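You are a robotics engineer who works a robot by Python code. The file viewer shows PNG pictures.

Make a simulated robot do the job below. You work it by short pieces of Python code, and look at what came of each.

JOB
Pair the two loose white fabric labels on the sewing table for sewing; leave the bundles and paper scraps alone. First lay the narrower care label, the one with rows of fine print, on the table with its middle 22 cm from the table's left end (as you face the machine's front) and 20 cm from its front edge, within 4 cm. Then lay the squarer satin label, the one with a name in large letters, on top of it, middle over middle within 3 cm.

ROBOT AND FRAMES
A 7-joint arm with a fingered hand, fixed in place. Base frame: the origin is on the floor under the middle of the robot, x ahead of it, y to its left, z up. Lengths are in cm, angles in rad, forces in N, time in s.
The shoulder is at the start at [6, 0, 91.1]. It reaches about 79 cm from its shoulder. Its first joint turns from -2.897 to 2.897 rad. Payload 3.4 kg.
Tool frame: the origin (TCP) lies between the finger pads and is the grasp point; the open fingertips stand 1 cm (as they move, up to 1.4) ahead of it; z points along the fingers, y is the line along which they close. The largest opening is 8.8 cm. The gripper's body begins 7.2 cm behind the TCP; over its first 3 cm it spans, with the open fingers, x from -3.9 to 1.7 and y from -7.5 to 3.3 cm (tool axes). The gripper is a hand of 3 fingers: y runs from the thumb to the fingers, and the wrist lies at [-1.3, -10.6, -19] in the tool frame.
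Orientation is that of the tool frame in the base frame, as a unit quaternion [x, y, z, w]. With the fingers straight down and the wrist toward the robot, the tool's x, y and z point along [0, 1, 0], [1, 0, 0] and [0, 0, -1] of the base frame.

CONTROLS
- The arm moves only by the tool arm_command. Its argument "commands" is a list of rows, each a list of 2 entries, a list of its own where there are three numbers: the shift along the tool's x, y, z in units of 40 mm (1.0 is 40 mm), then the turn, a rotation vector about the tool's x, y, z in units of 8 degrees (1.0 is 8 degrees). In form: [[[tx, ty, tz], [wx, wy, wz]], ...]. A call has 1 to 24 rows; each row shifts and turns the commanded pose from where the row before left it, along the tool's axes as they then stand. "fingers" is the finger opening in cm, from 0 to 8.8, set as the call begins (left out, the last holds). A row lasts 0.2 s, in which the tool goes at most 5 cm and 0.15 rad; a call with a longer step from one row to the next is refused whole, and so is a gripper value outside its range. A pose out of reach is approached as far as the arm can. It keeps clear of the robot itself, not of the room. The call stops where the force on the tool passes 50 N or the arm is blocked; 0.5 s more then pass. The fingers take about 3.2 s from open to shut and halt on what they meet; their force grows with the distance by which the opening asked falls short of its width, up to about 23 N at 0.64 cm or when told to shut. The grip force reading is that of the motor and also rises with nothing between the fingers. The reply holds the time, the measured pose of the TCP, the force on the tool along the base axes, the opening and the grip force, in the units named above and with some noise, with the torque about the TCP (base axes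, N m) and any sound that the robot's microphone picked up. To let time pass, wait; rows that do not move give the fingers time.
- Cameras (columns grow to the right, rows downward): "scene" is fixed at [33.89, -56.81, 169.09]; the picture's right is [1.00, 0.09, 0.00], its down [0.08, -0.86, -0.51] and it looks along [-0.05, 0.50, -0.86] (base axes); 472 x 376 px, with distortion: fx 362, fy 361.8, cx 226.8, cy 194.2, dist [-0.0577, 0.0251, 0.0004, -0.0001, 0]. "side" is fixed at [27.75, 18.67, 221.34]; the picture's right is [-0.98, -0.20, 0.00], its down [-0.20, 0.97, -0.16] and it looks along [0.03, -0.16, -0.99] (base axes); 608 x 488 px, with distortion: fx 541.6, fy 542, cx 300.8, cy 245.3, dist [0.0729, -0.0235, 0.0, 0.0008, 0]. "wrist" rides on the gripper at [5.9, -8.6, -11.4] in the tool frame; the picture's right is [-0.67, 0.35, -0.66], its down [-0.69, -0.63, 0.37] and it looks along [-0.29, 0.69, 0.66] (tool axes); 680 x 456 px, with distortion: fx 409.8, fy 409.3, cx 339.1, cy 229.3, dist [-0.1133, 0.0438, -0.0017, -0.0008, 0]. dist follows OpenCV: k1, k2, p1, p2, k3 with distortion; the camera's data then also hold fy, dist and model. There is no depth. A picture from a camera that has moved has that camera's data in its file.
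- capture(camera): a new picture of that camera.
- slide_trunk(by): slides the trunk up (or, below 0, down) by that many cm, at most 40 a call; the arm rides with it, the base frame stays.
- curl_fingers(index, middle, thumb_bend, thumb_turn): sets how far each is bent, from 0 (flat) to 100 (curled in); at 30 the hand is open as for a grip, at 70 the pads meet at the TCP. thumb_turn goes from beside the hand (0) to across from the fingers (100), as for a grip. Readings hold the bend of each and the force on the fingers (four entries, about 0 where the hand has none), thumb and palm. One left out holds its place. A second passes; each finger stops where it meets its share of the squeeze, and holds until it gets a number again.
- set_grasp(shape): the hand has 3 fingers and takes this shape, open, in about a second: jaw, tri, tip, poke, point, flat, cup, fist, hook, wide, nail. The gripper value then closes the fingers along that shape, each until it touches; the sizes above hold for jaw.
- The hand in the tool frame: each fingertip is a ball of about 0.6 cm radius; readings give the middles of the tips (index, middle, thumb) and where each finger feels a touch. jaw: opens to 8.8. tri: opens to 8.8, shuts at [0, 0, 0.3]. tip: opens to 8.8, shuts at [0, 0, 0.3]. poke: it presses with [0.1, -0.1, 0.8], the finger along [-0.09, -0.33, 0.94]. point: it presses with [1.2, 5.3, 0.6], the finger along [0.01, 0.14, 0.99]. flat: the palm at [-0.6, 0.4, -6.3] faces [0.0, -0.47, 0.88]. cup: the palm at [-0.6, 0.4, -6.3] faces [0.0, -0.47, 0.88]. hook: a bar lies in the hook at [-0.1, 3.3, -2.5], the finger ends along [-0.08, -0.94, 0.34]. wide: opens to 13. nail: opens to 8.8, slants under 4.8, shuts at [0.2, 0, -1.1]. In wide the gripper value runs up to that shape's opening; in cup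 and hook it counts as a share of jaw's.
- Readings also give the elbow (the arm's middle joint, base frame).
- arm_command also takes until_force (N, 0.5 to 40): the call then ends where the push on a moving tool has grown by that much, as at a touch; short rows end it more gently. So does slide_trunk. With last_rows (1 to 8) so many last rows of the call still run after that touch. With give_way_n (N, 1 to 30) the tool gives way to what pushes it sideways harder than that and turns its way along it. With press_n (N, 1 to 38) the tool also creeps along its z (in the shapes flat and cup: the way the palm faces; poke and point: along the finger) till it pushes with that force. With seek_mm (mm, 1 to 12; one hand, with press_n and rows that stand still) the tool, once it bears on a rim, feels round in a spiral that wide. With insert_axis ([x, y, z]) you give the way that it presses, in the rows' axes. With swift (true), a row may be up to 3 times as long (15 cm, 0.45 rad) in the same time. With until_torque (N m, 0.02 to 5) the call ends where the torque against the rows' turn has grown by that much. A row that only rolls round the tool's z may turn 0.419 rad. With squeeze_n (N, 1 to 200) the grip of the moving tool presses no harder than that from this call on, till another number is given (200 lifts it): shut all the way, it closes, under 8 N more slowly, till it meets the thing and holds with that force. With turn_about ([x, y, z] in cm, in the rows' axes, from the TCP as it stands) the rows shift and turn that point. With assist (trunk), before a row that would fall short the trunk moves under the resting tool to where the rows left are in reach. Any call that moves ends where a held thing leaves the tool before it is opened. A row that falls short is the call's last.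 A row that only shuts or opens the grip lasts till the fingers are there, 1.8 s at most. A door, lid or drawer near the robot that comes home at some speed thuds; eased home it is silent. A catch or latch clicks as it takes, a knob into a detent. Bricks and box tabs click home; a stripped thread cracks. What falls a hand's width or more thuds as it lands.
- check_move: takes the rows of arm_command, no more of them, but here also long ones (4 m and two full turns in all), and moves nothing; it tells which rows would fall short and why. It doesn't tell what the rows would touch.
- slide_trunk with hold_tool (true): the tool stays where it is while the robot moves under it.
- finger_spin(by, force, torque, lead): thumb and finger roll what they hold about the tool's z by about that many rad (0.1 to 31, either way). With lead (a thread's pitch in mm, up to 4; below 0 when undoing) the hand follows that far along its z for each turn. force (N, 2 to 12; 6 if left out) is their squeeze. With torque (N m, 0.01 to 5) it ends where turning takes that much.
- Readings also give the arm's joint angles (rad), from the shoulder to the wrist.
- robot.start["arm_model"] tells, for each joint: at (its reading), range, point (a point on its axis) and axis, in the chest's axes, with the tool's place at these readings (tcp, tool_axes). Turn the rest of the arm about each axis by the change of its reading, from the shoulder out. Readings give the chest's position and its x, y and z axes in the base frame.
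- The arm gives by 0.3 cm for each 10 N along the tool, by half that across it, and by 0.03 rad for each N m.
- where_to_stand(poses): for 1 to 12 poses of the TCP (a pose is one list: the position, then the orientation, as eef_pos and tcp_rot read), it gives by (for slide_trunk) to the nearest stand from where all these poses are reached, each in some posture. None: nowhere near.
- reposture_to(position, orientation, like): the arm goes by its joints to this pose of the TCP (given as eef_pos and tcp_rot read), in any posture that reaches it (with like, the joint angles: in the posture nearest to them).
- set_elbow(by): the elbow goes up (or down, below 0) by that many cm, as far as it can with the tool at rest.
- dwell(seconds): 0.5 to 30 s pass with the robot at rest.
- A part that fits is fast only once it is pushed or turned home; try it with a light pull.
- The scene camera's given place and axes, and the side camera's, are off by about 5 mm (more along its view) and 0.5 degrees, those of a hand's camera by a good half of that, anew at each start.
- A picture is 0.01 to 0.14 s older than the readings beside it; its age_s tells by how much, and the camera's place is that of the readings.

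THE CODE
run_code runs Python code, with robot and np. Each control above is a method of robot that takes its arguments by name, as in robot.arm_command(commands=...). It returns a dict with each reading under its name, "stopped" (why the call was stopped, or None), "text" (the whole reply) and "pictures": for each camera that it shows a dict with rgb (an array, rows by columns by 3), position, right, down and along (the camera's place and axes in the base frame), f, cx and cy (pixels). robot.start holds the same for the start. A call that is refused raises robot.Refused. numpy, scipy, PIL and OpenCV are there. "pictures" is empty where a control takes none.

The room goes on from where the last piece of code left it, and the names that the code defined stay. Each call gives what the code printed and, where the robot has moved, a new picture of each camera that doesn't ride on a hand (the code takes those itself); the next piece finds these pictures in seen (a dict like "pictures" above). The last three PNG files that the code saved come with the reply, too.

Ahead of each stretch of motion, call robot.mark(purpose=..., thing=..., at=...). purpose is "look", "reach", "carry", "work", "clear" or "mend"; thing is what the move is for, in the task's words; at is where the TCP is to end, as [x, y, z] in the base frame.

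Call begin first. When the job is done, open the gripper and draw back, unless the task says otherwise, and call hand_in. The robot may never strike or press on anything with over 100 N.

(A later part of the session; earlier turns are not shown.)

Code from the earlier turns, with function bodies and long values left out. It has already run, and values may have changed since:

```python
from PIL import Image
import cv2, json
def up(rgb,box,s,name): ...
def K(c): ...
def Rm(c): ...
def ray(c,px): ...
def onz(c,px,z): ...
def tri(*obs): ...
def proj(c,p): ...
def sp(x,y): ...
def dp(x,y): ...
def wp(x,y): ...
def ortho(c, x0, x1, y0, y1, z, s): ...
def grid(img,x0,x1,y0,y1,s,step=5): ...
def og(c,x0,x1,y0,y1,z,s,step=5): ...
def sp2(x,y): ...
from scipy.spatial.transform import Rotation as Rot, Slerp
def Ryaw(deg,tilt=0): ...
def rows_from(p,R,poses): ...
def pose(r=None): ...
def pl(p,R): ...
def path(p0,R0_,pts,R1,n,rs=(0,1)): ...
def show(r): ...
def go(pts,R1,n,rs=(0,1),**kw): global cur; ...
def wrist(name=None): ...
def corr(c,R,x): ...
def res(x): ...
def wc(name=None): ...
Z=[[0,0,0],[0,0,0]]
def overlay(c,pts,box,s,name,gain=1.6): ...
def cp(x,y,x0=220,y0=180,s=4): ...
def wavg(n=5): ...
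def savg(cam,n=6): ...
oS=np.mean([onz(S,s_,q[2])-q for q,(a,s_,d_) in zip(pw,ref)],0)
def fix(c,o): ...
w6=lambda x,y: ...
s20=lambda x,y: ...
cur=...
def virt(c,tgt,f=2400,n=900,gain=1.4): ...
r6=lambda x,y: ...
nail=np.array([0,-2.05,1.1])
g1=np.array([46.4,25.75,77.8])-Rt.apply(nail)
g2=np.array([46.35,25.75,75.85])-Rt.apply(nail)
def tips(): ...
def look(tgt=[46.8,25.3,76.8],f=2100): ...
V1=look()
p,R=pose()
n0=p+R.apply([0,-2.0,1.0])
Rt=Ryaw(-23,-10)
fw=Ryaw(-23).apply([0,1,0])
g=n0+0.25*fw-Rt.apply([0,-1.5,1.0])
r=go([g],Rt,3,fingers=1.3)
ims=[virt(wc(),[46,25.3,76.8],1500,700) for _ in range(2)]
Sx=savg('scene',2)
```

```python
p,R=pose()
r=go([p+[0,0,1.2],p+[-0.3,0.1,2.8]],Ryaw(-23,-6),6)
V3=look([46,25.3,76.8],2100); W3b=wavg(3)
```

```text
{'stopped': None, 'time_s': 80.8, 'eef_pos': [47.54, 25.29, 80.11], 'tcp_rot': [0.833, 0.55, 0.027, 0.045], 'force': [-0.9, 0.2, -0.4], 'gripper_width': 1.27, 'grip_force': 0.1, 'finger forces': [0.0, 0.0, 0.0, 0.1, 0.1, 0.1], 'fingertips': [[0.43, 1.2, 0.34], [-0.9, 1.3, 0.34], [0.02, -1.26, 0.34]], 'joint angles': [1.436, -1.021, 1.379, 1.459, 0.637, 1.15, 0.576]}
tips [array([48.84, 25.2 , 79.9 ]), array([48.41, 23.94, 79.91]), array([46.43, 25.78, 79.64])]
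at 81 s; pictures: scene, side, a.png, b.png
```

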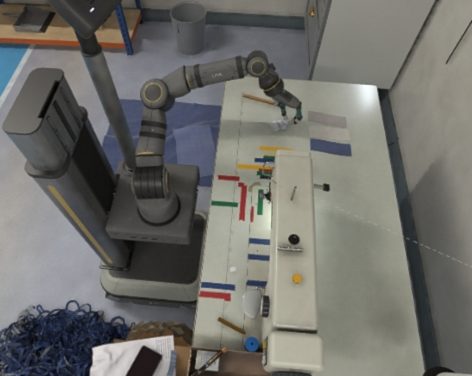

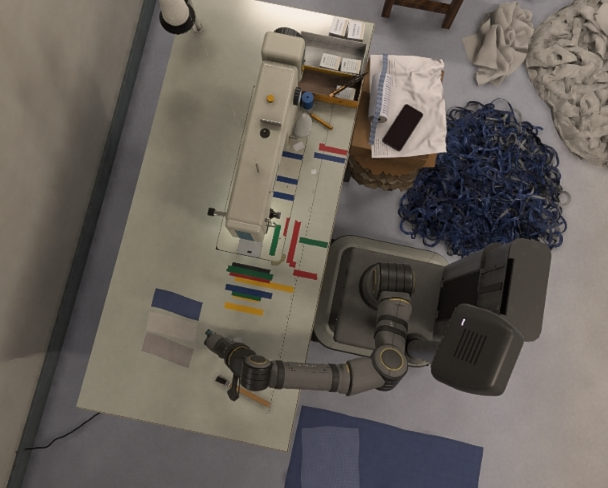

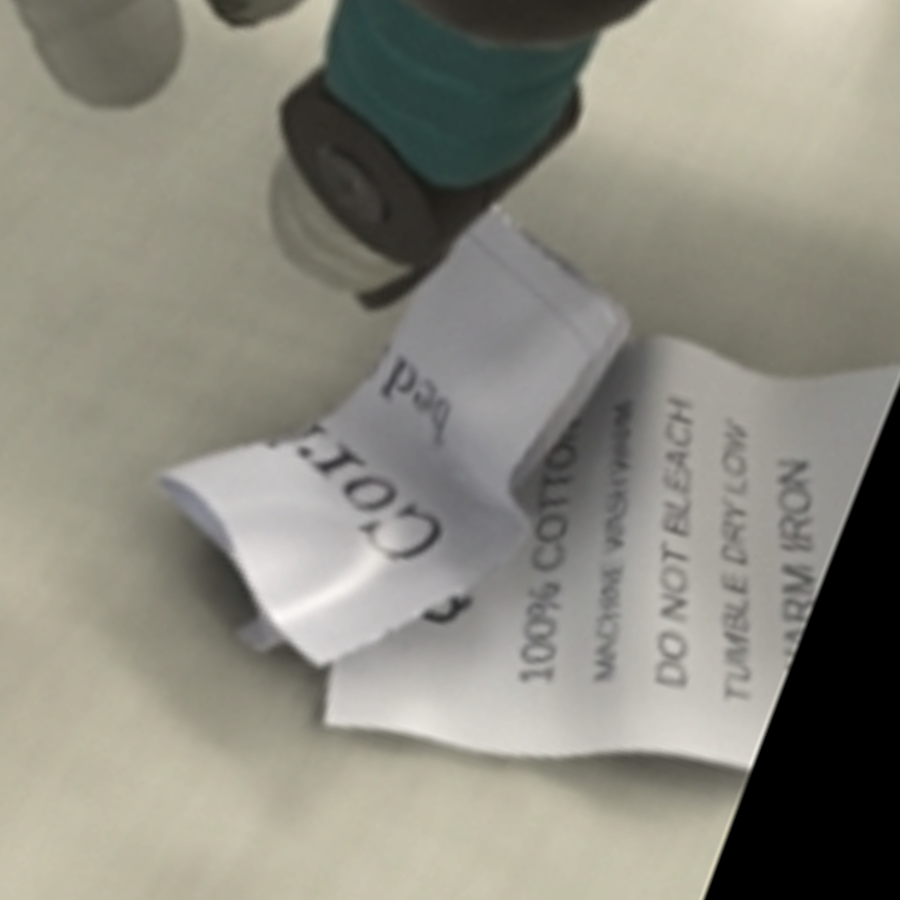

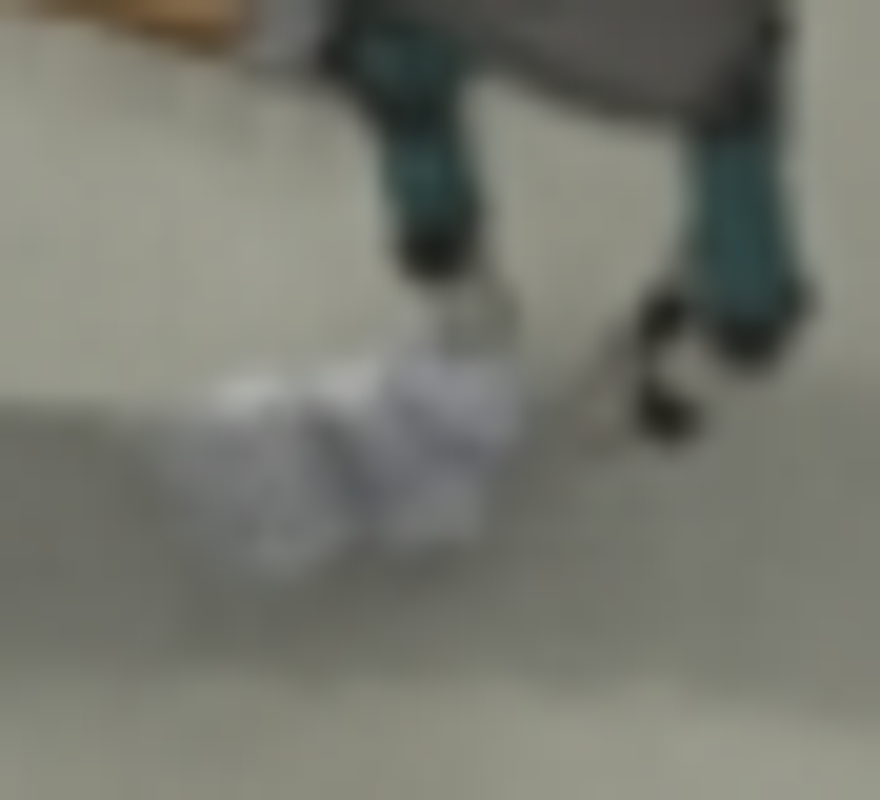

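```python
p,R=pose()
for yw,tl in ((-75,-10),(-70,-10),(-65,-10),(-70,0),(-80,0)):
    print(yw,tl,robot.check_move(commands=rows_from(p,R,path(p,R,[[44.8,24.5,81.3]],Ryaw(yw,tl),12)))['text'])
for nm,a in dict(ridgeL=(160,478),nearL=(320,667),low1=(237,633),low2=(258,650),ridgeM=(320,420),nearM=(530,522),ridgeR=(497,205),nearR=(628,320),careFL=(325,722)).items():
    print(nm,[onz(V3,a,z) for z in (76.1,76.7,77.3,77.9)])
```

```text
-75 -10 every row is in reach
fingertips at the last pose, as now bent (base frame): [[45.6, 23.4, 81.1], [44.3, 22.9, 81.1], [44.5, 25.6, 80.7]]
-70 -10 every row is in reach
fingertips at the last pose, as now bent (base frame): [[45.7, 23.5, 81.1], [44.4, 22.9, 81.1], [44.4, 25.6, 80.7]]
-65 -10 every row is in reach
fingertips at the last pose, as now bent (base frame): [[45.8, 23.5, 81.1], [44.6, 22.9, 81.1], [44.3, 25.6, 80.7]]
-70 0 every row is in reach
fingertips at the last pose, as now bent (base frame): [[45.7, 23.5, 80.9], [44.4, 22.9, 80.9], [44.4, 25.7, 80.9]]
-80 0 every row is in reach
fingertips at the last pose, as now bent (base frame): [[45.5, 23.4, 80.9], [44.2, 23.0, 80.9], [44.6, 25.7, 80.9]]
ridgeL [array([48.3 , 26.25, 76.1 ]), array([48.  , 26.59, 76.7 ]), array([47.71, 26.94, 77.3 ]), array([47.41, 27.28, 77.9 ])]
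nearL [array([46.15, 27.24, 76.1 ]), array([45.95, 27.55, 76.7 ]), array([45.74, 27.85, 77.3 ]), array([45.53, 28.15, 77.9 ])]
low1 [array([46.91, 27.28, 76.1 ]), array([46.67, 27.58, 76.7 ]), array([46.43, 27.88, 77.3 ]), array([46.19, 28.18, 77.9 ])]
low2 [array([46.68, 27.34, 76.1 ]), array([46.45, 27.64, 76.7 ]), array([46.22, 27.93, 77.3 ]), array([45.99, 28.23, 77.9 ])]
ridgeM [array([47.4 , 25.07, 76.1 ]), array([47.14, 25.46, 76.7 ]), array([46.89, 25.85, 77.3 ]), array([46.63, 26.24, 77.9 ])]
nearM [array([45.3 , 25.19, 76.1 ]), array([45.12, 25.58, 76.7 ]), array([44.95, 25.96, 77.3 ]), array([44.78, 26.35, 77.9 ])]
ridgeR [array([47.21, 22.05, 76.1 ]), array([46.96, 22.57, 76.7 ]), array([46.7 , 23.08, 77.3 ]), array([46.45, 23.6 , 77.9 ])]
nearR [array([45.51, 22.77, 76.1 ]), array([45.33, 23.26, 76.7 ]), array([45.15, 23.75, 77.3 ]), array([44.96, 24.23, 77.9 ])]
careFL [array([45.87, 27.66, 76.1 ]), array([45.67, 27.95, 76.7 ]), array([45.48, 28.23, 77.3 ]), array([45.28, 28.52, 77.9 ])]
at 81 s; pictures: scene, side
```

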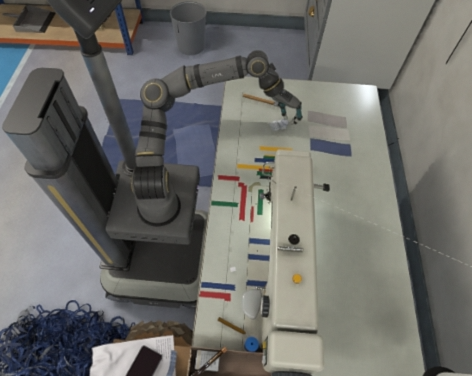

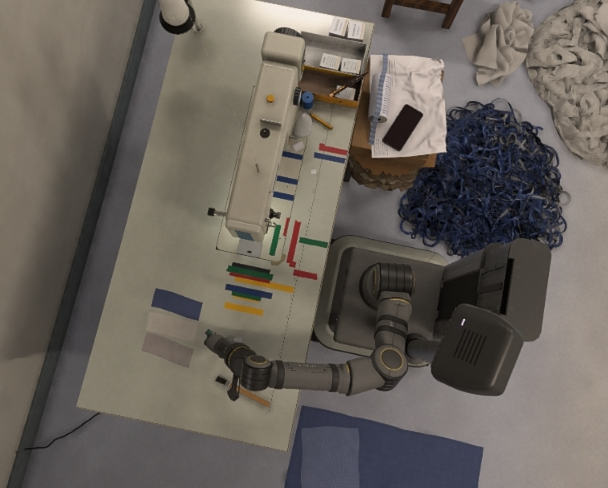

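```python
p,R=pose(); L=np.array([46.6,25.8,76.6]); sh=np.array([6,0,75.1])
ct=np.array([5.9,-8.6,-11.4]); Cax=np.array([[-0.67,0.35,-0.66],[-0.69,-0.63,0.37],[-0.29,0.69,0.66]])
out=[]
for yw in range(-100,-15,10):
  for tl in range(-30,31,10):
    for rl in range(-40,1,10):
      Q=Ryaw(yw,tl)*Rot.from_euler('y',rl,degrees=True); M=Q.as_matrix()
      for x in np.arange(38,50,1.5):
        for y in np.arange(17,27,1.5):
          for z in (80.3,):
            t=np.array([x,y,z]); c=t+M@ct; wv=t+M@np.array([-1.3,-10.6,-19])
            if np.linalg.norm(wv-sh)>55.8: continue
            q=Cax@(M.T@(L-c)); u=339+410*q[0]/q[2]; v=229+410*q[1]/q[2]
            if not(70<u<235 and 100<v<395): continue
            d=c-L; el=np.degrees(np.arctan2(d[2],np.hypot(d[0],d[1]))); az=np.degrees(np.arctan2(d[1],d[0]))
            ang=np.degrees((R.inv()*Q).magnitude())
            out.append((el+0.6*max(az-55,0)+0.1*ang,yw,tl,rl,x,y,z,el,az,u,v,ang,np.linalg.norm(d)))
out.sort(); print(np.array(out[:12]))
```

```text
[[ 43.27 -40.   -30.   -40.    47.    21.5   80.3   18.25  87.85 185.76
  349.25  53.1   11.75]
 [ 44.43 -30.   -30.   -40.    48.5   23.    80.3   16.47  93.53 204.02
  380.2   48.44  12.98]
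 [ 44.54 -50.   -30.   -40.    45.5   18.5   80.3   24.5   78.57 129.94
  354.48  59.01   8.87]
 [ 45.67 -40.   -30.   -40.    47.    20.    80.3   20.85  87.52 163.65
  356.17  53.1   10.34]
 [ 46.01 -30.   -30.   -40.    47.    24.5   80.3   14.62  99.24 214.25
  332.91  48.44  14.57]
 [ 46.83 -30.   -30.   -40.    48.5   21.5   80.3   18.58  94.01 185.81
  379.91  48.44  11.55]
 [ 46.96 -20.   -30.   -40.    48.5   26.    80.3   13.69 102.88 227.48
  380.75  45.42  15.55]
 [ 47.13 -30.   -30.   -40.    45.5   26.    80.3   13.05 103.72 221.96
  297.28  48.44  16.29]
 [ 47.59 -50.   -30.   -40.    45.5   17.    80.3   29.1   75.99  86.06
  383.63  59.01   7.56]
 [ 47.81 -40.   -30.   -40.    45.5   21.5   80.3   18.18  95.54 178.85
  291.56  53.1   11.79]
 [ 47.88 -50.   -30.   -40.    44.    20.    80.3   21.34  89.39 147.46
  268.29  59.01  10.11]
 [ 48.29 -30.   -30.   -40.    47.    23.    80.3   16.25 100.34 200.08
  327.19  48.44  13.15]]
at 81 s; pictures: none, as the robot has not moved
```

```python
o2=[o for o in out if 76.6+o[12]*np.sin(np.radians(o[7]))>83.2 and o[12]>11]
print(np.array(o2[:10]))
```

```text
[[  51.99  -50.    -30.    -20.     47.     24.5    80.3    26.65   89.78
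   223.94  361.54   44.67   15.45]
 [  52.99  -20.      0.      0.     41.     17.     80.3    52.31 -178.46
   110.42  122.62    6.78   19.08]
 [  54.53  -30.    -20.    -30.     48.5    26.     80.3    26.01   96.73
   233.72  374.34   34.85   16.57]
 [  54.71  -50.    -30.    -20.     47.     23.     80.3    29.39   89.76
   202.69  370.85   44.67   14.12]
 [  55.36  -60.    -30.    -20.     45.5    21.5    80.3    32.92   83.67
   164.83  357.69   52.35   12.75]
 [  55.59  -50.    -30.    -20.     45.5    24.5    80.3    26.53   95.99
   209.5   320.62   44.67   15.51]
 [  55.98  -50.    -30.    -20.     44.     26.     80.3    23.97  100.9
   214.87  281.06   44.67   17.06]
 [  56.17  -50.    -20.    -30.     47.     20.     80.3    37.81   77.89
   131.06  380.94   46.26   11.85]
 [  56.36  -40.    -20.    -30.     48.5    21.5    80.3    34.1    85.49
   165.32  393.18   39.75   12.96]
 [  56.72  -20.      0.      0.     42.5    17.     80.3    56.04 -178.23
    94.19  150.01    6.78   18.2 ]]
at 81 s; pictures: none, as the robot has not moved
```

```python
Q=Ryaw(-45,-25)*Rot.from_euler('y',-25,degrees=True); p,R=pose()
ck=robot.check_move(commands=rows_from(p,R,path(p,R,[[46.8,23.8,80.7]],Q,10)))['text'];print(ck, np.array([46.8,23.8,80.7])+Q.apply(ct),np.array([46.8,23.8,80.7])+Q.apply([-1.3,-10.6,-19]))
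if ck.startswith('every'):
    robot.mark(purpose='look',thing='satin label',at=[46.8,23.8,80.7])
    r=go([[47.3,24.9,80.6],[46.8,23.8,80.7]],Q,10); print(r['elbow'])
    V4=look([46.2,25.5,76.8],2400); print(V4['position'])
    Dg=savg('side',4); up(Dg['rgb'],(200,320,260,370),16,'c.png')
```

```text
every row is in reach
fingertips at the last pose, as now bent (base frame): [[48.0, 23.1, 80.7], [47.0, 22.3, 81.2], [46.0, 24.4, 79.8]] [46.13 38.84 84.17] [39.54 40.75 92.32]
{'stopped': None, 'time_s': 83.2, 'eef_pos': [46.91, 23.79, 80.52], 'tcp_rot': [0.897, 0.325, -0.116, 0.275], 'force': [0.1, 0.2, 0.7], 'gripper_width': 1.27, 'grip_force': 0.0, 'finger forces': [0.1, 0.0, 0.0, 0.0, 0.1, 0.1], 'fingertips': [[0.43, 1.2, 0.34], [-0.9, 1.3, 0.34], [0.02, -1.26, 0.34]], 'joint angles': [1.815, -1.271, 1.466, 0.784, 0.237, 1.77, 0.908]}
[15.15, 23.13, 83.38]
tips [array([48.  , 23.06, 80.58]), array([47.06, 22.3 , 81.13]), array([46.1 , 24.41, 79.71])]
[46.23 38.91 84.16]
at 83 s; pictures: scene, side, a.png, b.png, c.png
```

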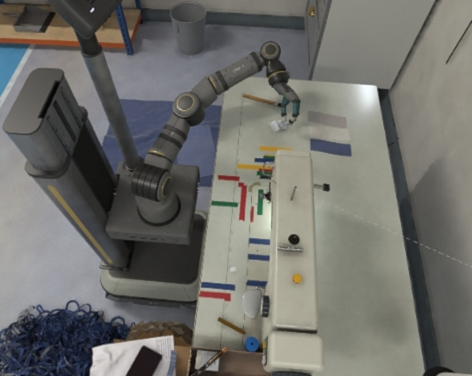

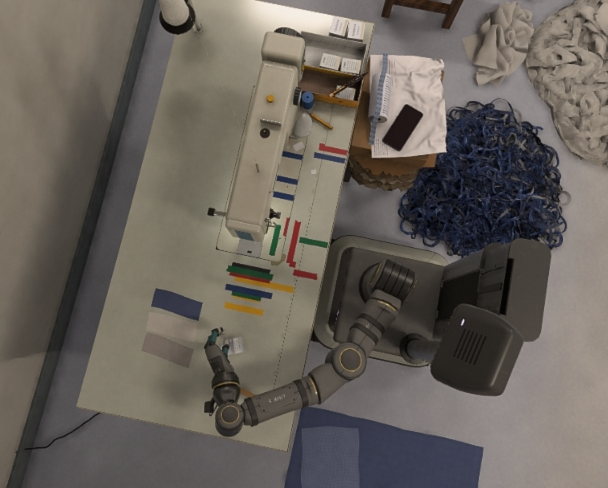

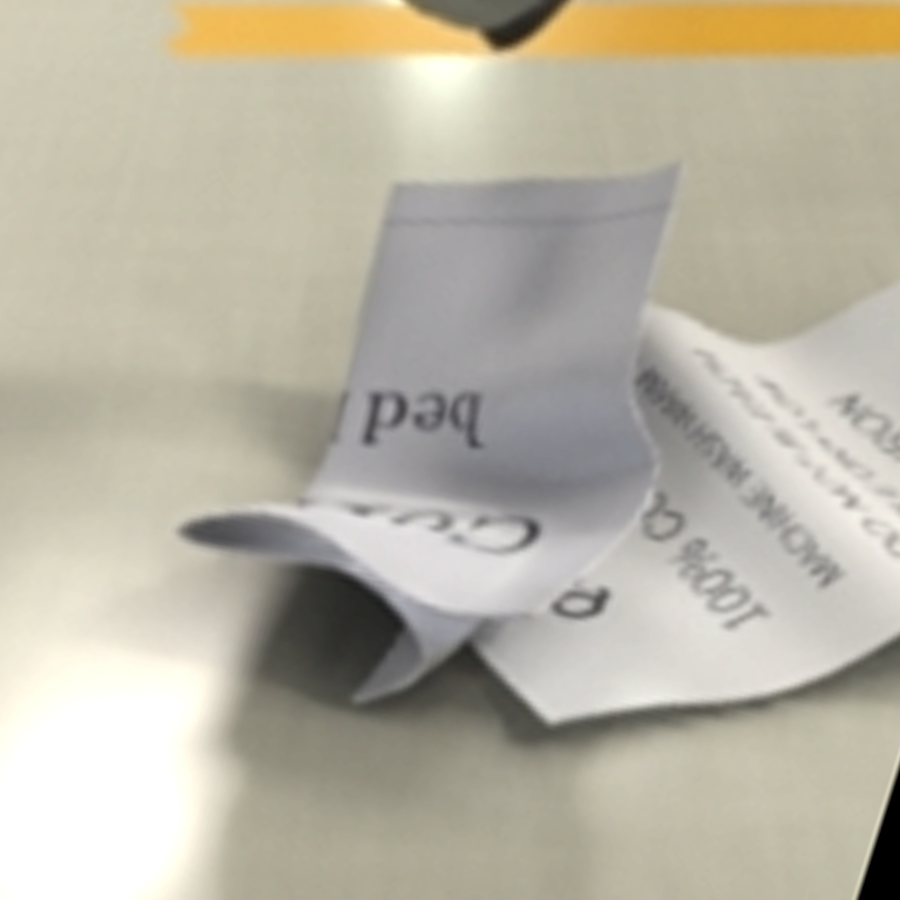

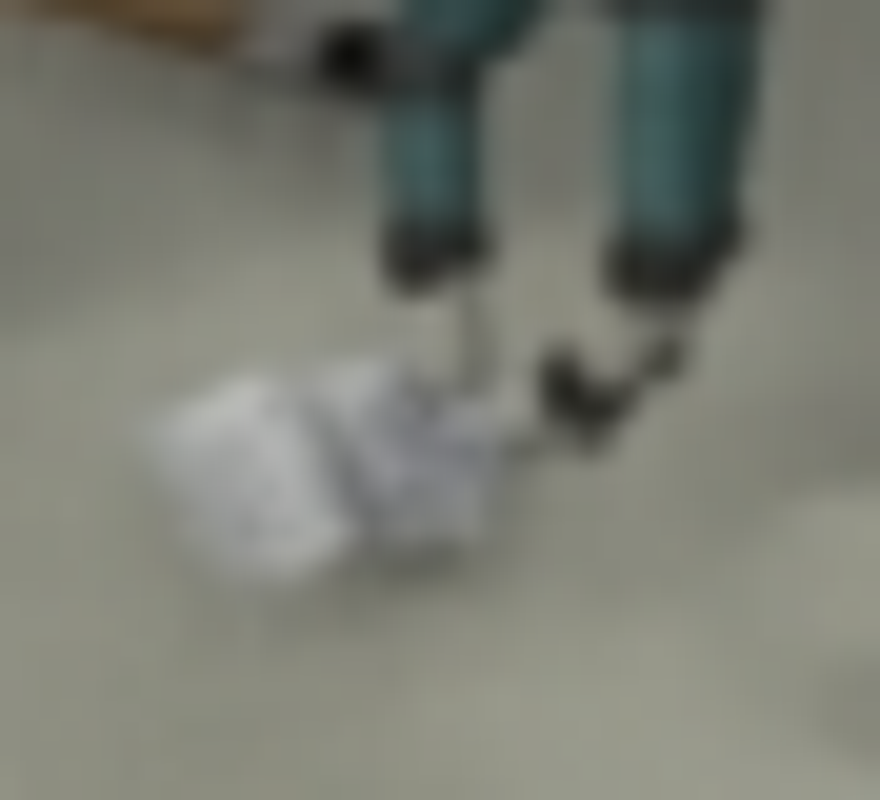

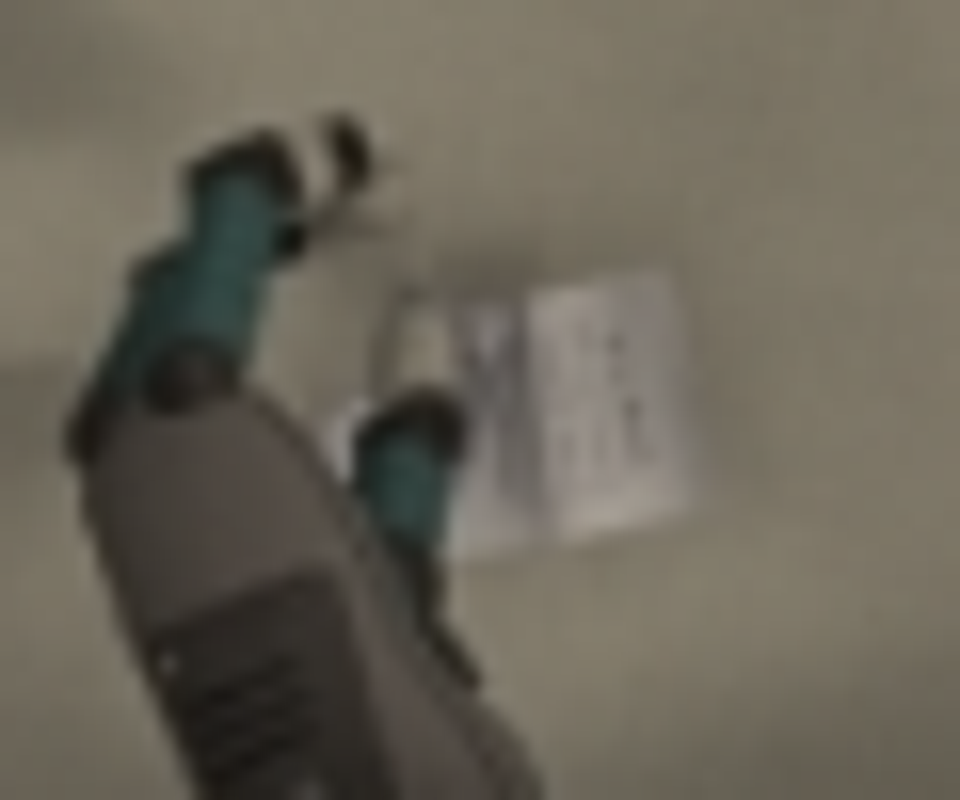

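```python
T={}
for nm,a,b in [('ridgeL',(160,478),(178,532)),('farL',(237,633),(354,703)),('ridgeR',(497,205),(393,183)),('nearR',(628,320),(681,161)),('careFL',(325,722),(551,724)),('b',(435,418),(467,413)),('d',(400,380),(380,412)),('C',(412,540),(500,532)),('1',(537,678),(742,614)),('Q',(447,607),(578,602)),('ridgeM',(320,420),(305,495)),('nearM',(530,522),(660,470))]:
    T[nm],e=tri((V3,a),(V4,b)); print(nm,T[nm],e)
im=V4['rgb'].copy()
for a,col in (((320,667),(255,0,0)),((258,650),(0,160,0)),((232,550),(0,0,255)),((512,490),(255,0,255)),((262,610),(0,200,200))):
    for z in np.arange(76,78.3,0.3):
        u=proj(V4,onz(V3,a,z))[0]; cv2.circle(im,(int(u[0]),int(u[1])),3,col,-1)
Image.fromarray(im).save('a.png')
```

```text
ridgeL [47.83 26.77 76.97] [0.04, 0.04]
farL [46.81 27.35 76.18] [0.06, 0.06]
ridgeR [46.56 23.45 77.76] [0.04, 0.04]
nearR [44.76 24.72 78.47] [0.03, 0.03]
careFL [45.7  27.84 76.38] [0.08, 0.08]
b [46.14 25.21 76.95] [0.06, 0.06]
d [46.7  24.83 76.75] [0.04, 0.04]
C [45.91 26.11 76.57] [0.02, 0.02]
1 [44.48 26.69 76.35] [0.04, 0.04]
Q [45.44 26.36 76.23] [0.04, 0.04]
ridgeM [47.2  25.31 76.4 ] [0.07, 0.07]
nearM [44.97 25.75 76.86] [0.11, 0.11]
at 83 s; pictures: a.png
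```

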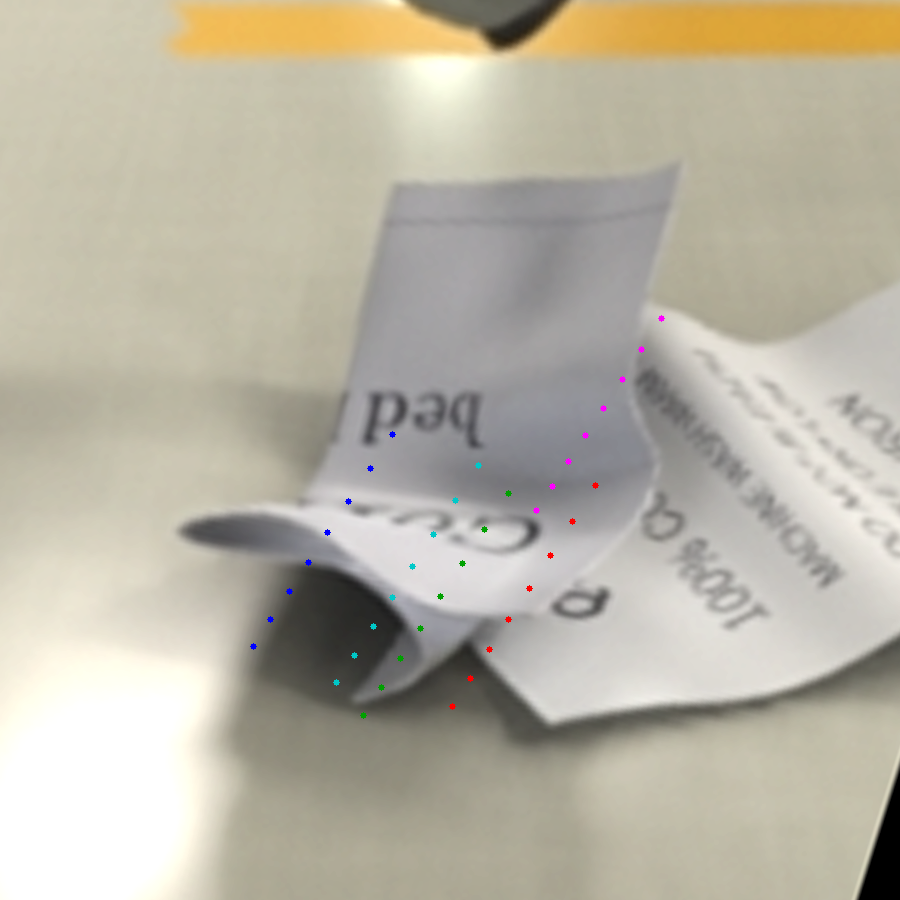

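```python
robot.mark(purpose='mend',thing='satin label',at=[46.8,26.2,77.2])
cur=robot.curl_fingers(index=50,middle=50,thumb_bend=69); show(cur); print(cur['bend'])
th=np.array(cur['fingertips'][2]); nail=np.array([0,th[1]-0.27,1.1])
Rt=Ryaw(-25,-6); g=np.array([45.88,26.65,79.0])-Rt.apply(nail); print(g)
r=go([g+[0.1,-0.6,0.6],g],Rt,9)
V5=look([46.2,25.7,76.8],2100)
```

```text
{'stopped': None, 'time_s': 84.1, 'eef_pos': [46.91, 23.78, 80.54], 'tcp_rot': [0.897, 0.325, -0.116, 0.275], 'force': [0.0, -0.1, 0.8], 'gripper_width': 2.11, 'grip_force': 0.0, 'finger forces': [0.1, 0.0, 0.1, 0.0, 0.1, 0.0], 'fingertips': [[0.47, 2.74, 0.26], [-1.06, 2.85, 0.28], [-0.06, -0.8, 0.28]], 'joint angles': [1.817, -1.269, 1.466, 0.784, 0.237, 1.77, 0.908]}
[50.0, 50.0, 69.0, 100.0]
[46.74 26.25 80.21]
{'stopped': None, 'time_s': 86.4, 'eef_pos': [46.71, 26.25, 80.33], 'tcp_rot': [0.844, 0.534, 0.029, 0.046], 'force': [-0.1, 0.3, 0.4], 'gripper_width': 2.14, 'grip_force': 0.1, 'finger forces': [0.0, 0.0, 0.0, 0.1, 0.0, 0.1], 'fingertips': [[0.46, 2.82, 0.3], [-0.84, 2.79, 0.34], [-0.06, -0.8, 0.28]], 'joint angles': [1.401, -0.941, 1.457, 1.431, 0.476, 1.152, 0.721]}
tips [array([49.47, 25.45, 80.34]), array([48.89, 24.29, 80.3 ]), array([45.99, 26.52, 79.96])]
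at 86 s; pictures: scene, side, a.png, b.png
```

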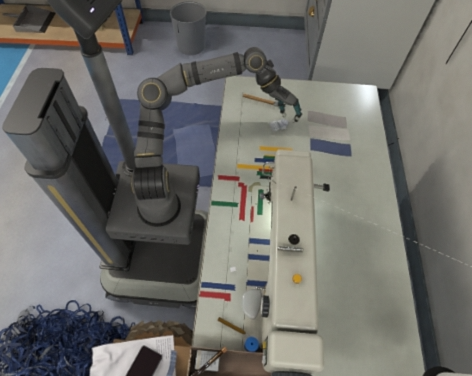

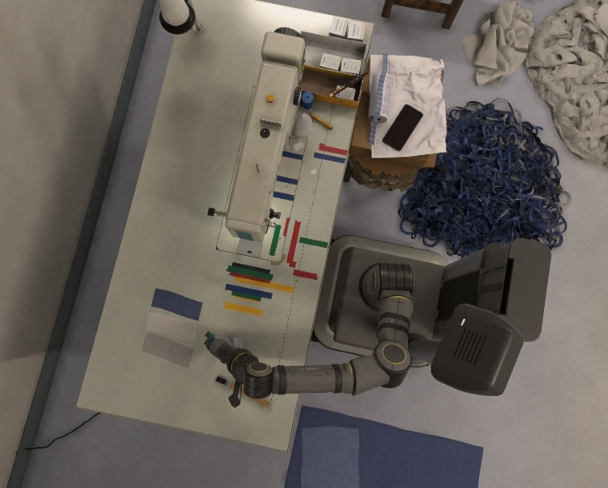

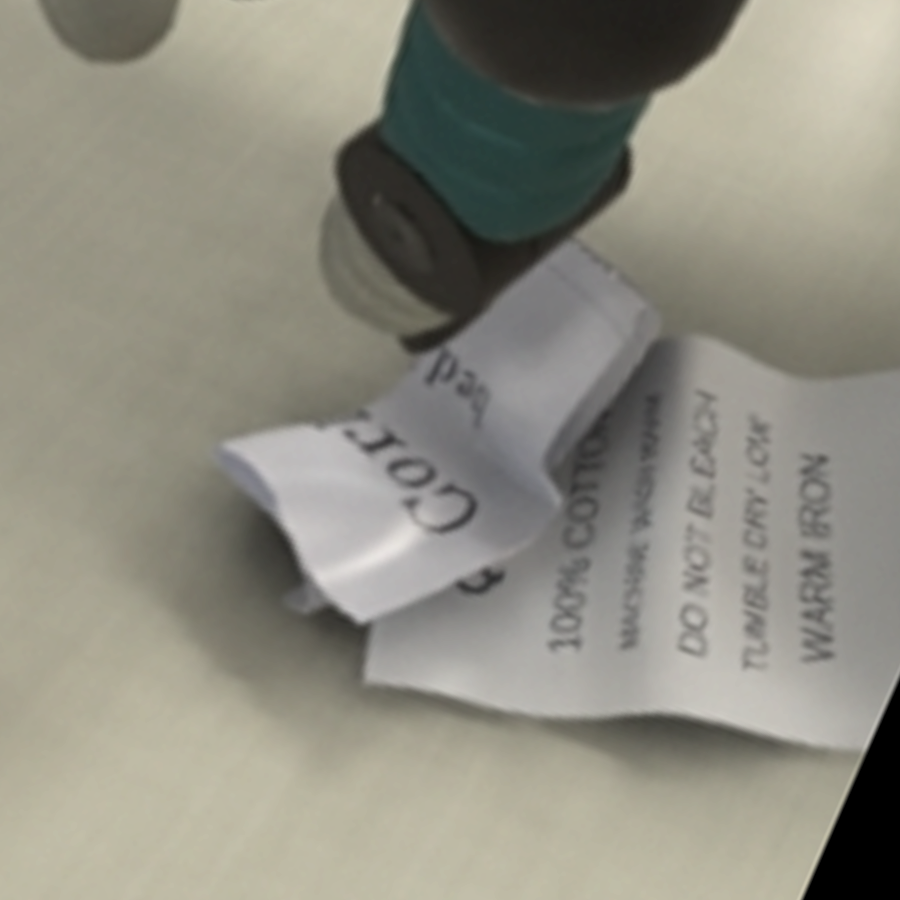

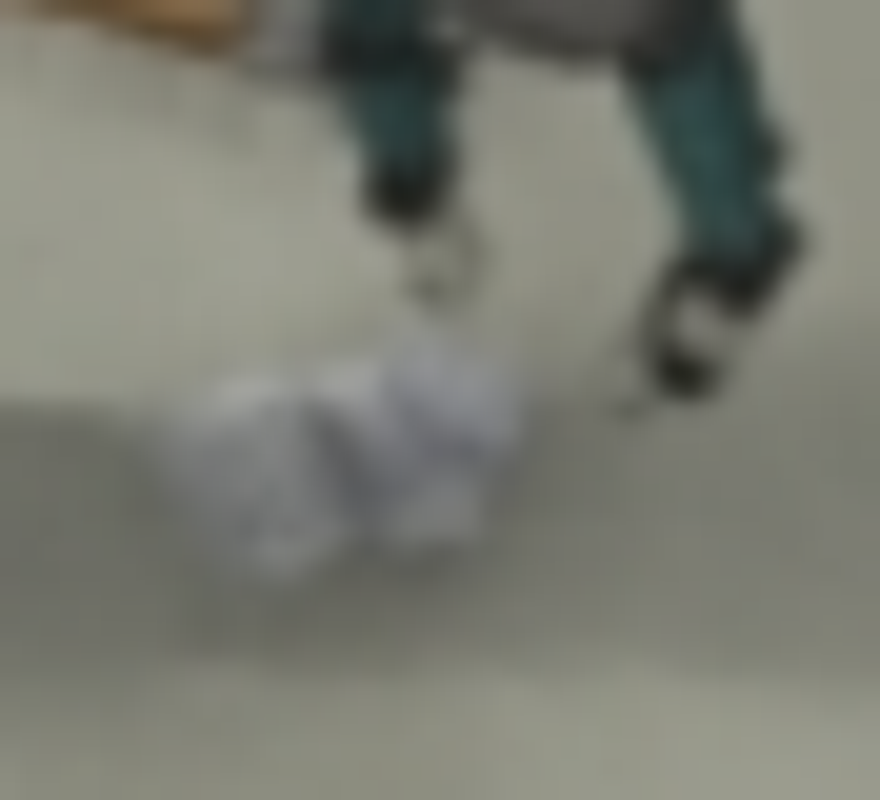

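```python
print([onz(V4,a,76.1) for a in ((420,680),(480,625))], onz(V5,(361,623),77.0), onz(V5,(217,450),76.97), onz(V5,(366,681),76.38))
g=np.array([45.85,26.8,75.95])-Rt.apply(nail); print(g)
r=go([g],Rt,10,until_force=2.0)
cur=robot.arm_command(commands=[Z]*3,press_n=3); show(cur)
V6=look([46.2,25.7,76.8],2100)
```

```text
[array([46.38, 27.06, 76.1 ]), array([46.02, 26.47, 76.1 ])] [45.86 27.75 77.  ] [47.86 26.8  76.97] [45.76 27.86 76.38]
[46.71 26.4  77.16]
{'stopped': "stopped in row 10: the force on the tool changed by as much as was asked; the commanded pose now lies on the row's line, as far along as the tool got", 'time_s': 89.2, 'eef_pos': [46.67, 26.33, 77.2], 'tcp_rot': [0.842, 0.537, 0.03, 0.043], 'force': [-0.8, 0.3, 0.4], 'gripper_width': 2.1, 'grip_force': 0.1, 'finger forces': [0.1, 0.0, 0.0, 0.0, 0.1, 0.0], 'fingertips': [[0.46, 2.82, 0.3], [-0.84, 2.79, 0.34], [-0.07, -0.84, 0.25]], 'joint angles': [1.375, -0.969, 1.491, 1.515, 0.503, 1.07, 0.731]}
{'stopped': None, 'time_s': 90.0, 'eef_pos': [46.71, 26.32, 77.19], 'tcp_rot': [0.841, 0.538, 0.031, 0.042], 'force': [-1.4, 0.2, 2.3], 'gripper_width': 2.1, 'grip_force': 0.0, 'finger forces': [0.0, 0.1, 0.0, 0.0, 0.0, 0.1], 'fingertips': [[0.46, 2.82, 0.3], [-0.84, 2.79, 0.34], [-0.07, -0.84, 0.25]], 'joint angles': [1.377, -0.97, 1.491, 1.515, 0.503, 1.07, 0.731]}
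tips [array([49.48, 25.55, 77.19]), array([48.91, 24.38, 77.14]), array([45.95, 26.6 , 76.85])]
at 90 s; pictures: scene, side, a.png, b.png
```

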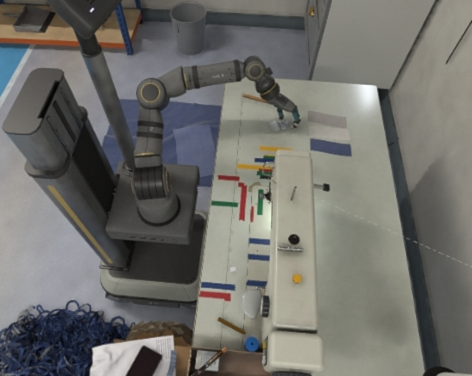

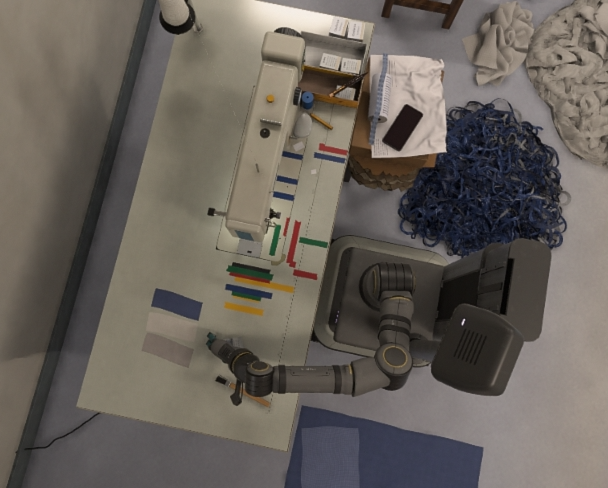

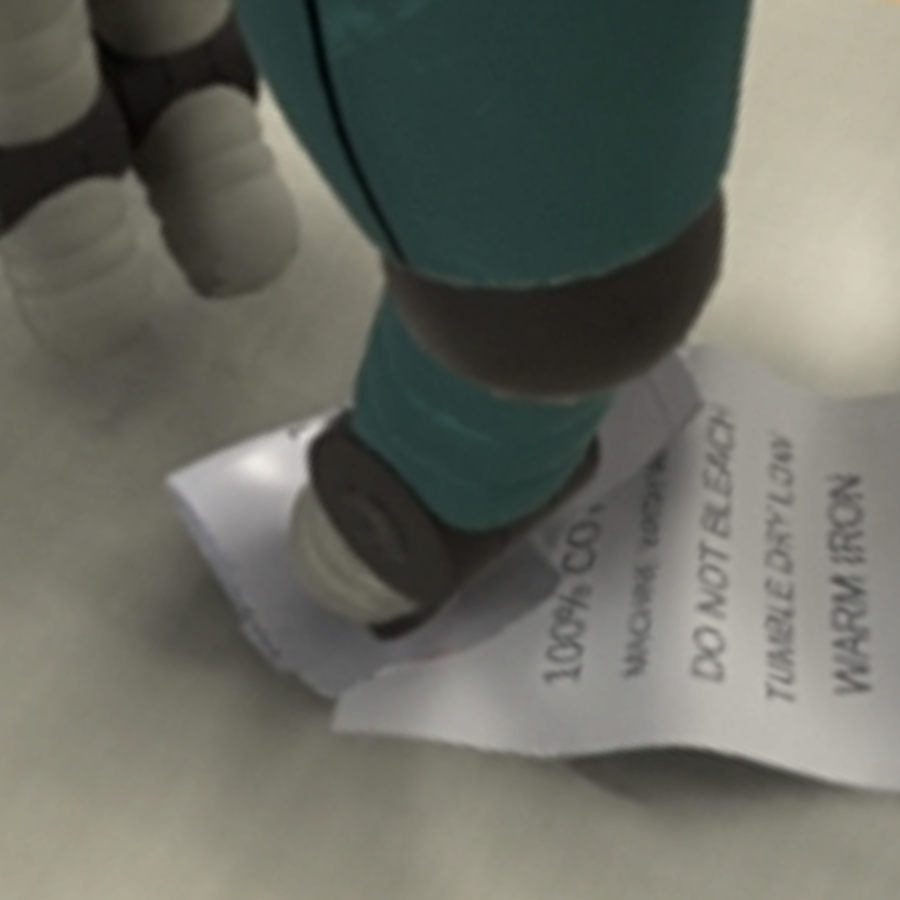

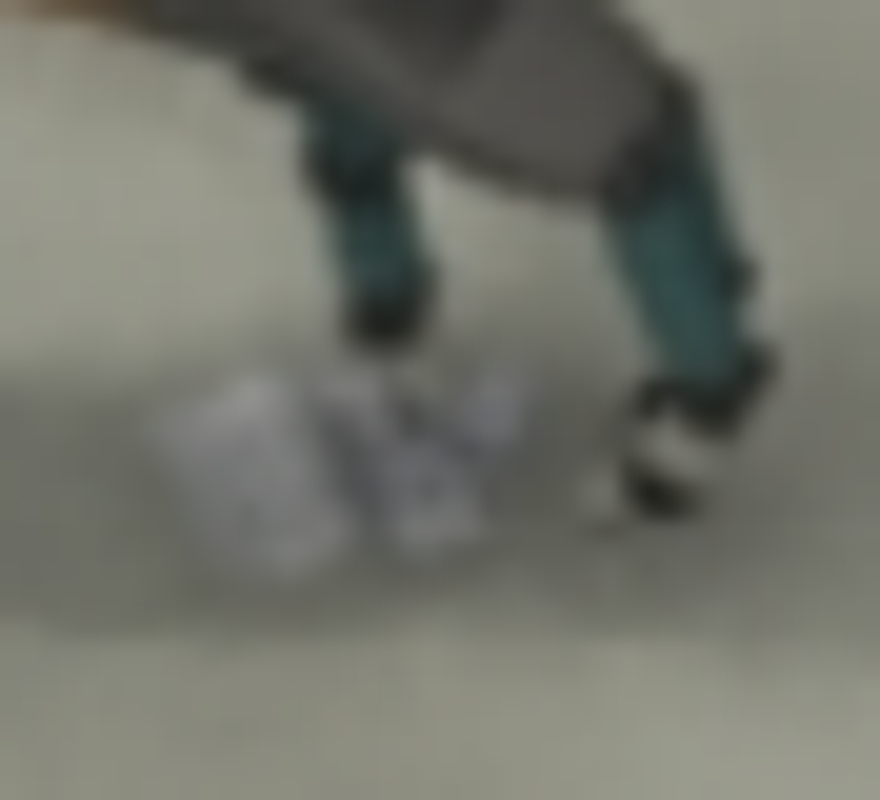

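```python
Wx=wavg(10); V=virt(Wx,[46.5,26.8,76.5],4200,gain=1.7); Image.fromarray(V['rgb']).save('a.png')
Sx=fix(savg('scene',10),oS)
for nm,a in dict(ridgeL=(166,478),ridge2=(340,410),e1=(240,620),e2=(275,665),nearL=(330,697),careFL=(333,730)).items():
    print(nm,[onz(V6,a,z) for z in (76.1,76.5,76.9,77.3)])
overlay(Sx,[(onz(V6,(166,478),z),(0,255,0)) for z in (76.1,76.5,76.9,77.3)]+[(T[k],(255,0,0)) for k in ('ridgeL','ridgeR','nearR')]+[([46.95,24.15,76.3],(0,0,255))],(262,102,306,142),20,'b.png',1.6);
```

```text
ridgeL [array([48.39, 26.43, 76.1 ]), array([48.12, 26.76, 76.5 ]), array([47.85, 27.09, 76.9 ]), array([47.58, 27.42, 77.3 ])]
ridge2 [array([47.6 , 25.06, 76.1 ]), array([47.35, 25.43, 76.5 ]), array([47.11, 25.81, 76.9 ]), array([46.87, 26.18, 77.3 ])]
e1 [array([47.03, 27.43, 76.1 ]), array([46.81, 27.73, 76.5 ]), array([46.58, 28.02, 76.9 ]), array([46.36, 28.32, 77.3 ])]
e2 [array([46.56, 27.68, 76.1 ]), array([46.36, 27.97, 76.5 ]), array([46.15, 28.25, 76.9 ]), array([45.94, 28.54, 77.3 ])]
nearL [array([46.05, 27.75, 76.1 ]), array([45.86, 28.03, 76.5 ]), array([45.67, 28.31, 76.9 ]), array([45.48, 28.6 , 77.3 ])]
careFL [array([45.88, 28.  , 76.1 ]), array([45.69, 28.27, 76.5 ]), array([45.51, 28.55, 76.9 ]), array([45.32, 28.82, 77.3 ])]
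at 90 s; pictures: a.png, b.png
```

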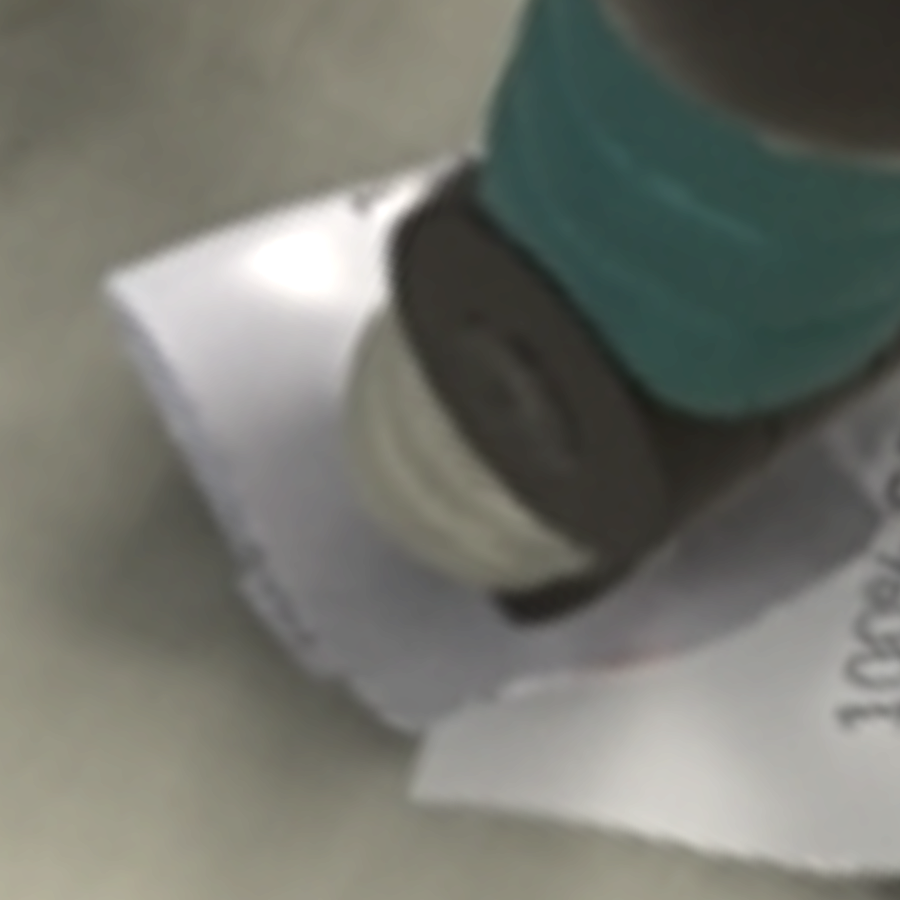

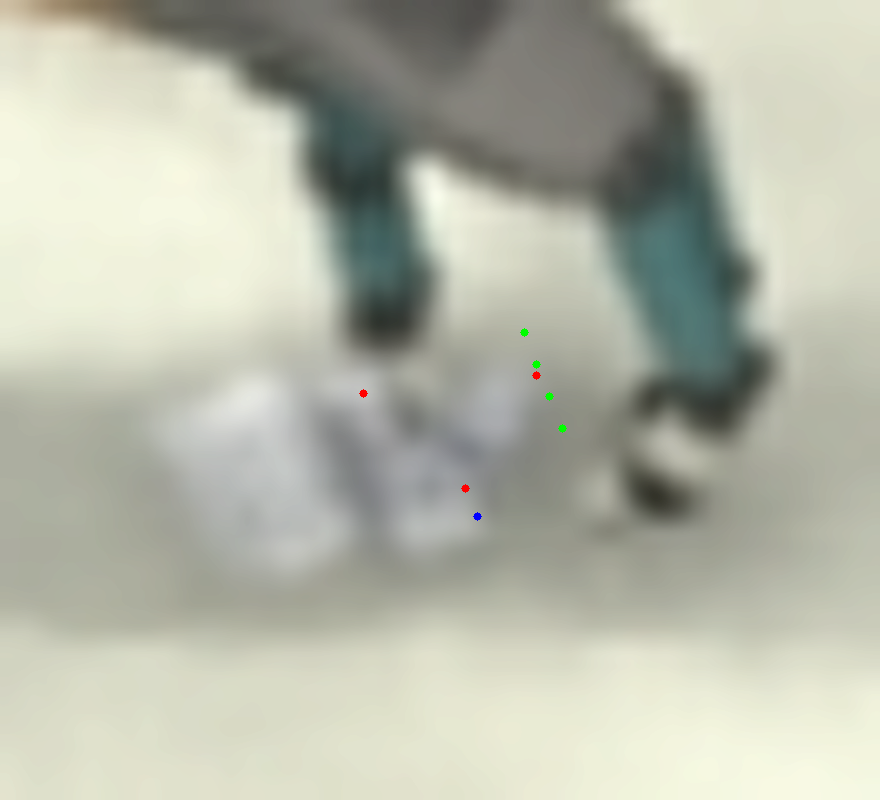

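```python
nl=[0,-1.11,1.1]
cur=robot.arm_command(commands=[[[0,0,0],[7/3/8,0,0]]]*3,turn_about=nl,press_n=3); show(cur); tips()
cur=robot.curl_fingers(index=65); show(cur); print(cur['bend'])
V7=look([46.4,26.2,76.8],2600)
```

```text
{'stopped': None, 'time_s': 91.2, 'eef_pos': [46.84, 26.3, 77.05], 'tcp_rot': [0.843, 0.538, -0.006, -0.009], 'force': [-0.6, 0.3, 2.0], 'gripper_width': 2.1, 'grip_force': 0.5, 'finger forces': [0.2, 0.0, 0.0, 0.0, 0.0, 0.0], 'fingertips': [[0.46, 2.82, 0.3], [-0.84, 2.79, 0.34], [-0.07, -0.84, 0.25]], 'joint angles': [1.478, -0.906, 1.557, 1.429, 0.529, 1.169, 0.693]}
tips [array([49.58, 25.53, 76.69]), array([49.01, 24.37, 76.65]), array([46.04, 26.59, 76.82])]
{'stopped': None, 'time_s': 92.3, 'eef_pos': [46.83, 26.33, 77.05], 'tcp_rot': [0.843, 0.538, -0.005, -0.008], 'force': [0.4, -0.4, 1.1], 'gripper_width': 0.15, 'grip_force': 0.1, 'finger forces': [0.0, 0.1, 0.0, 0.0, 0.1, 0.0], 'fingertips': [[0.59, 0.87, 0.31], [-0.84, 2.79, 0.34], [-0.07, -0.84, 0.25]], 'joint angles': [1.477, -0.906, 1.557, 1.431, 0.529, 1.168, 0.693]}
[69.0, 50.0, 69.0, 100.0]
tips [array([47.86, 26.5 , 76.72]), array([49.  , 24.4 , 76.66]), array([46.03, 26.62, 76.82])]
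at 93 s; pictures: scene, side, a.png, b.png
```

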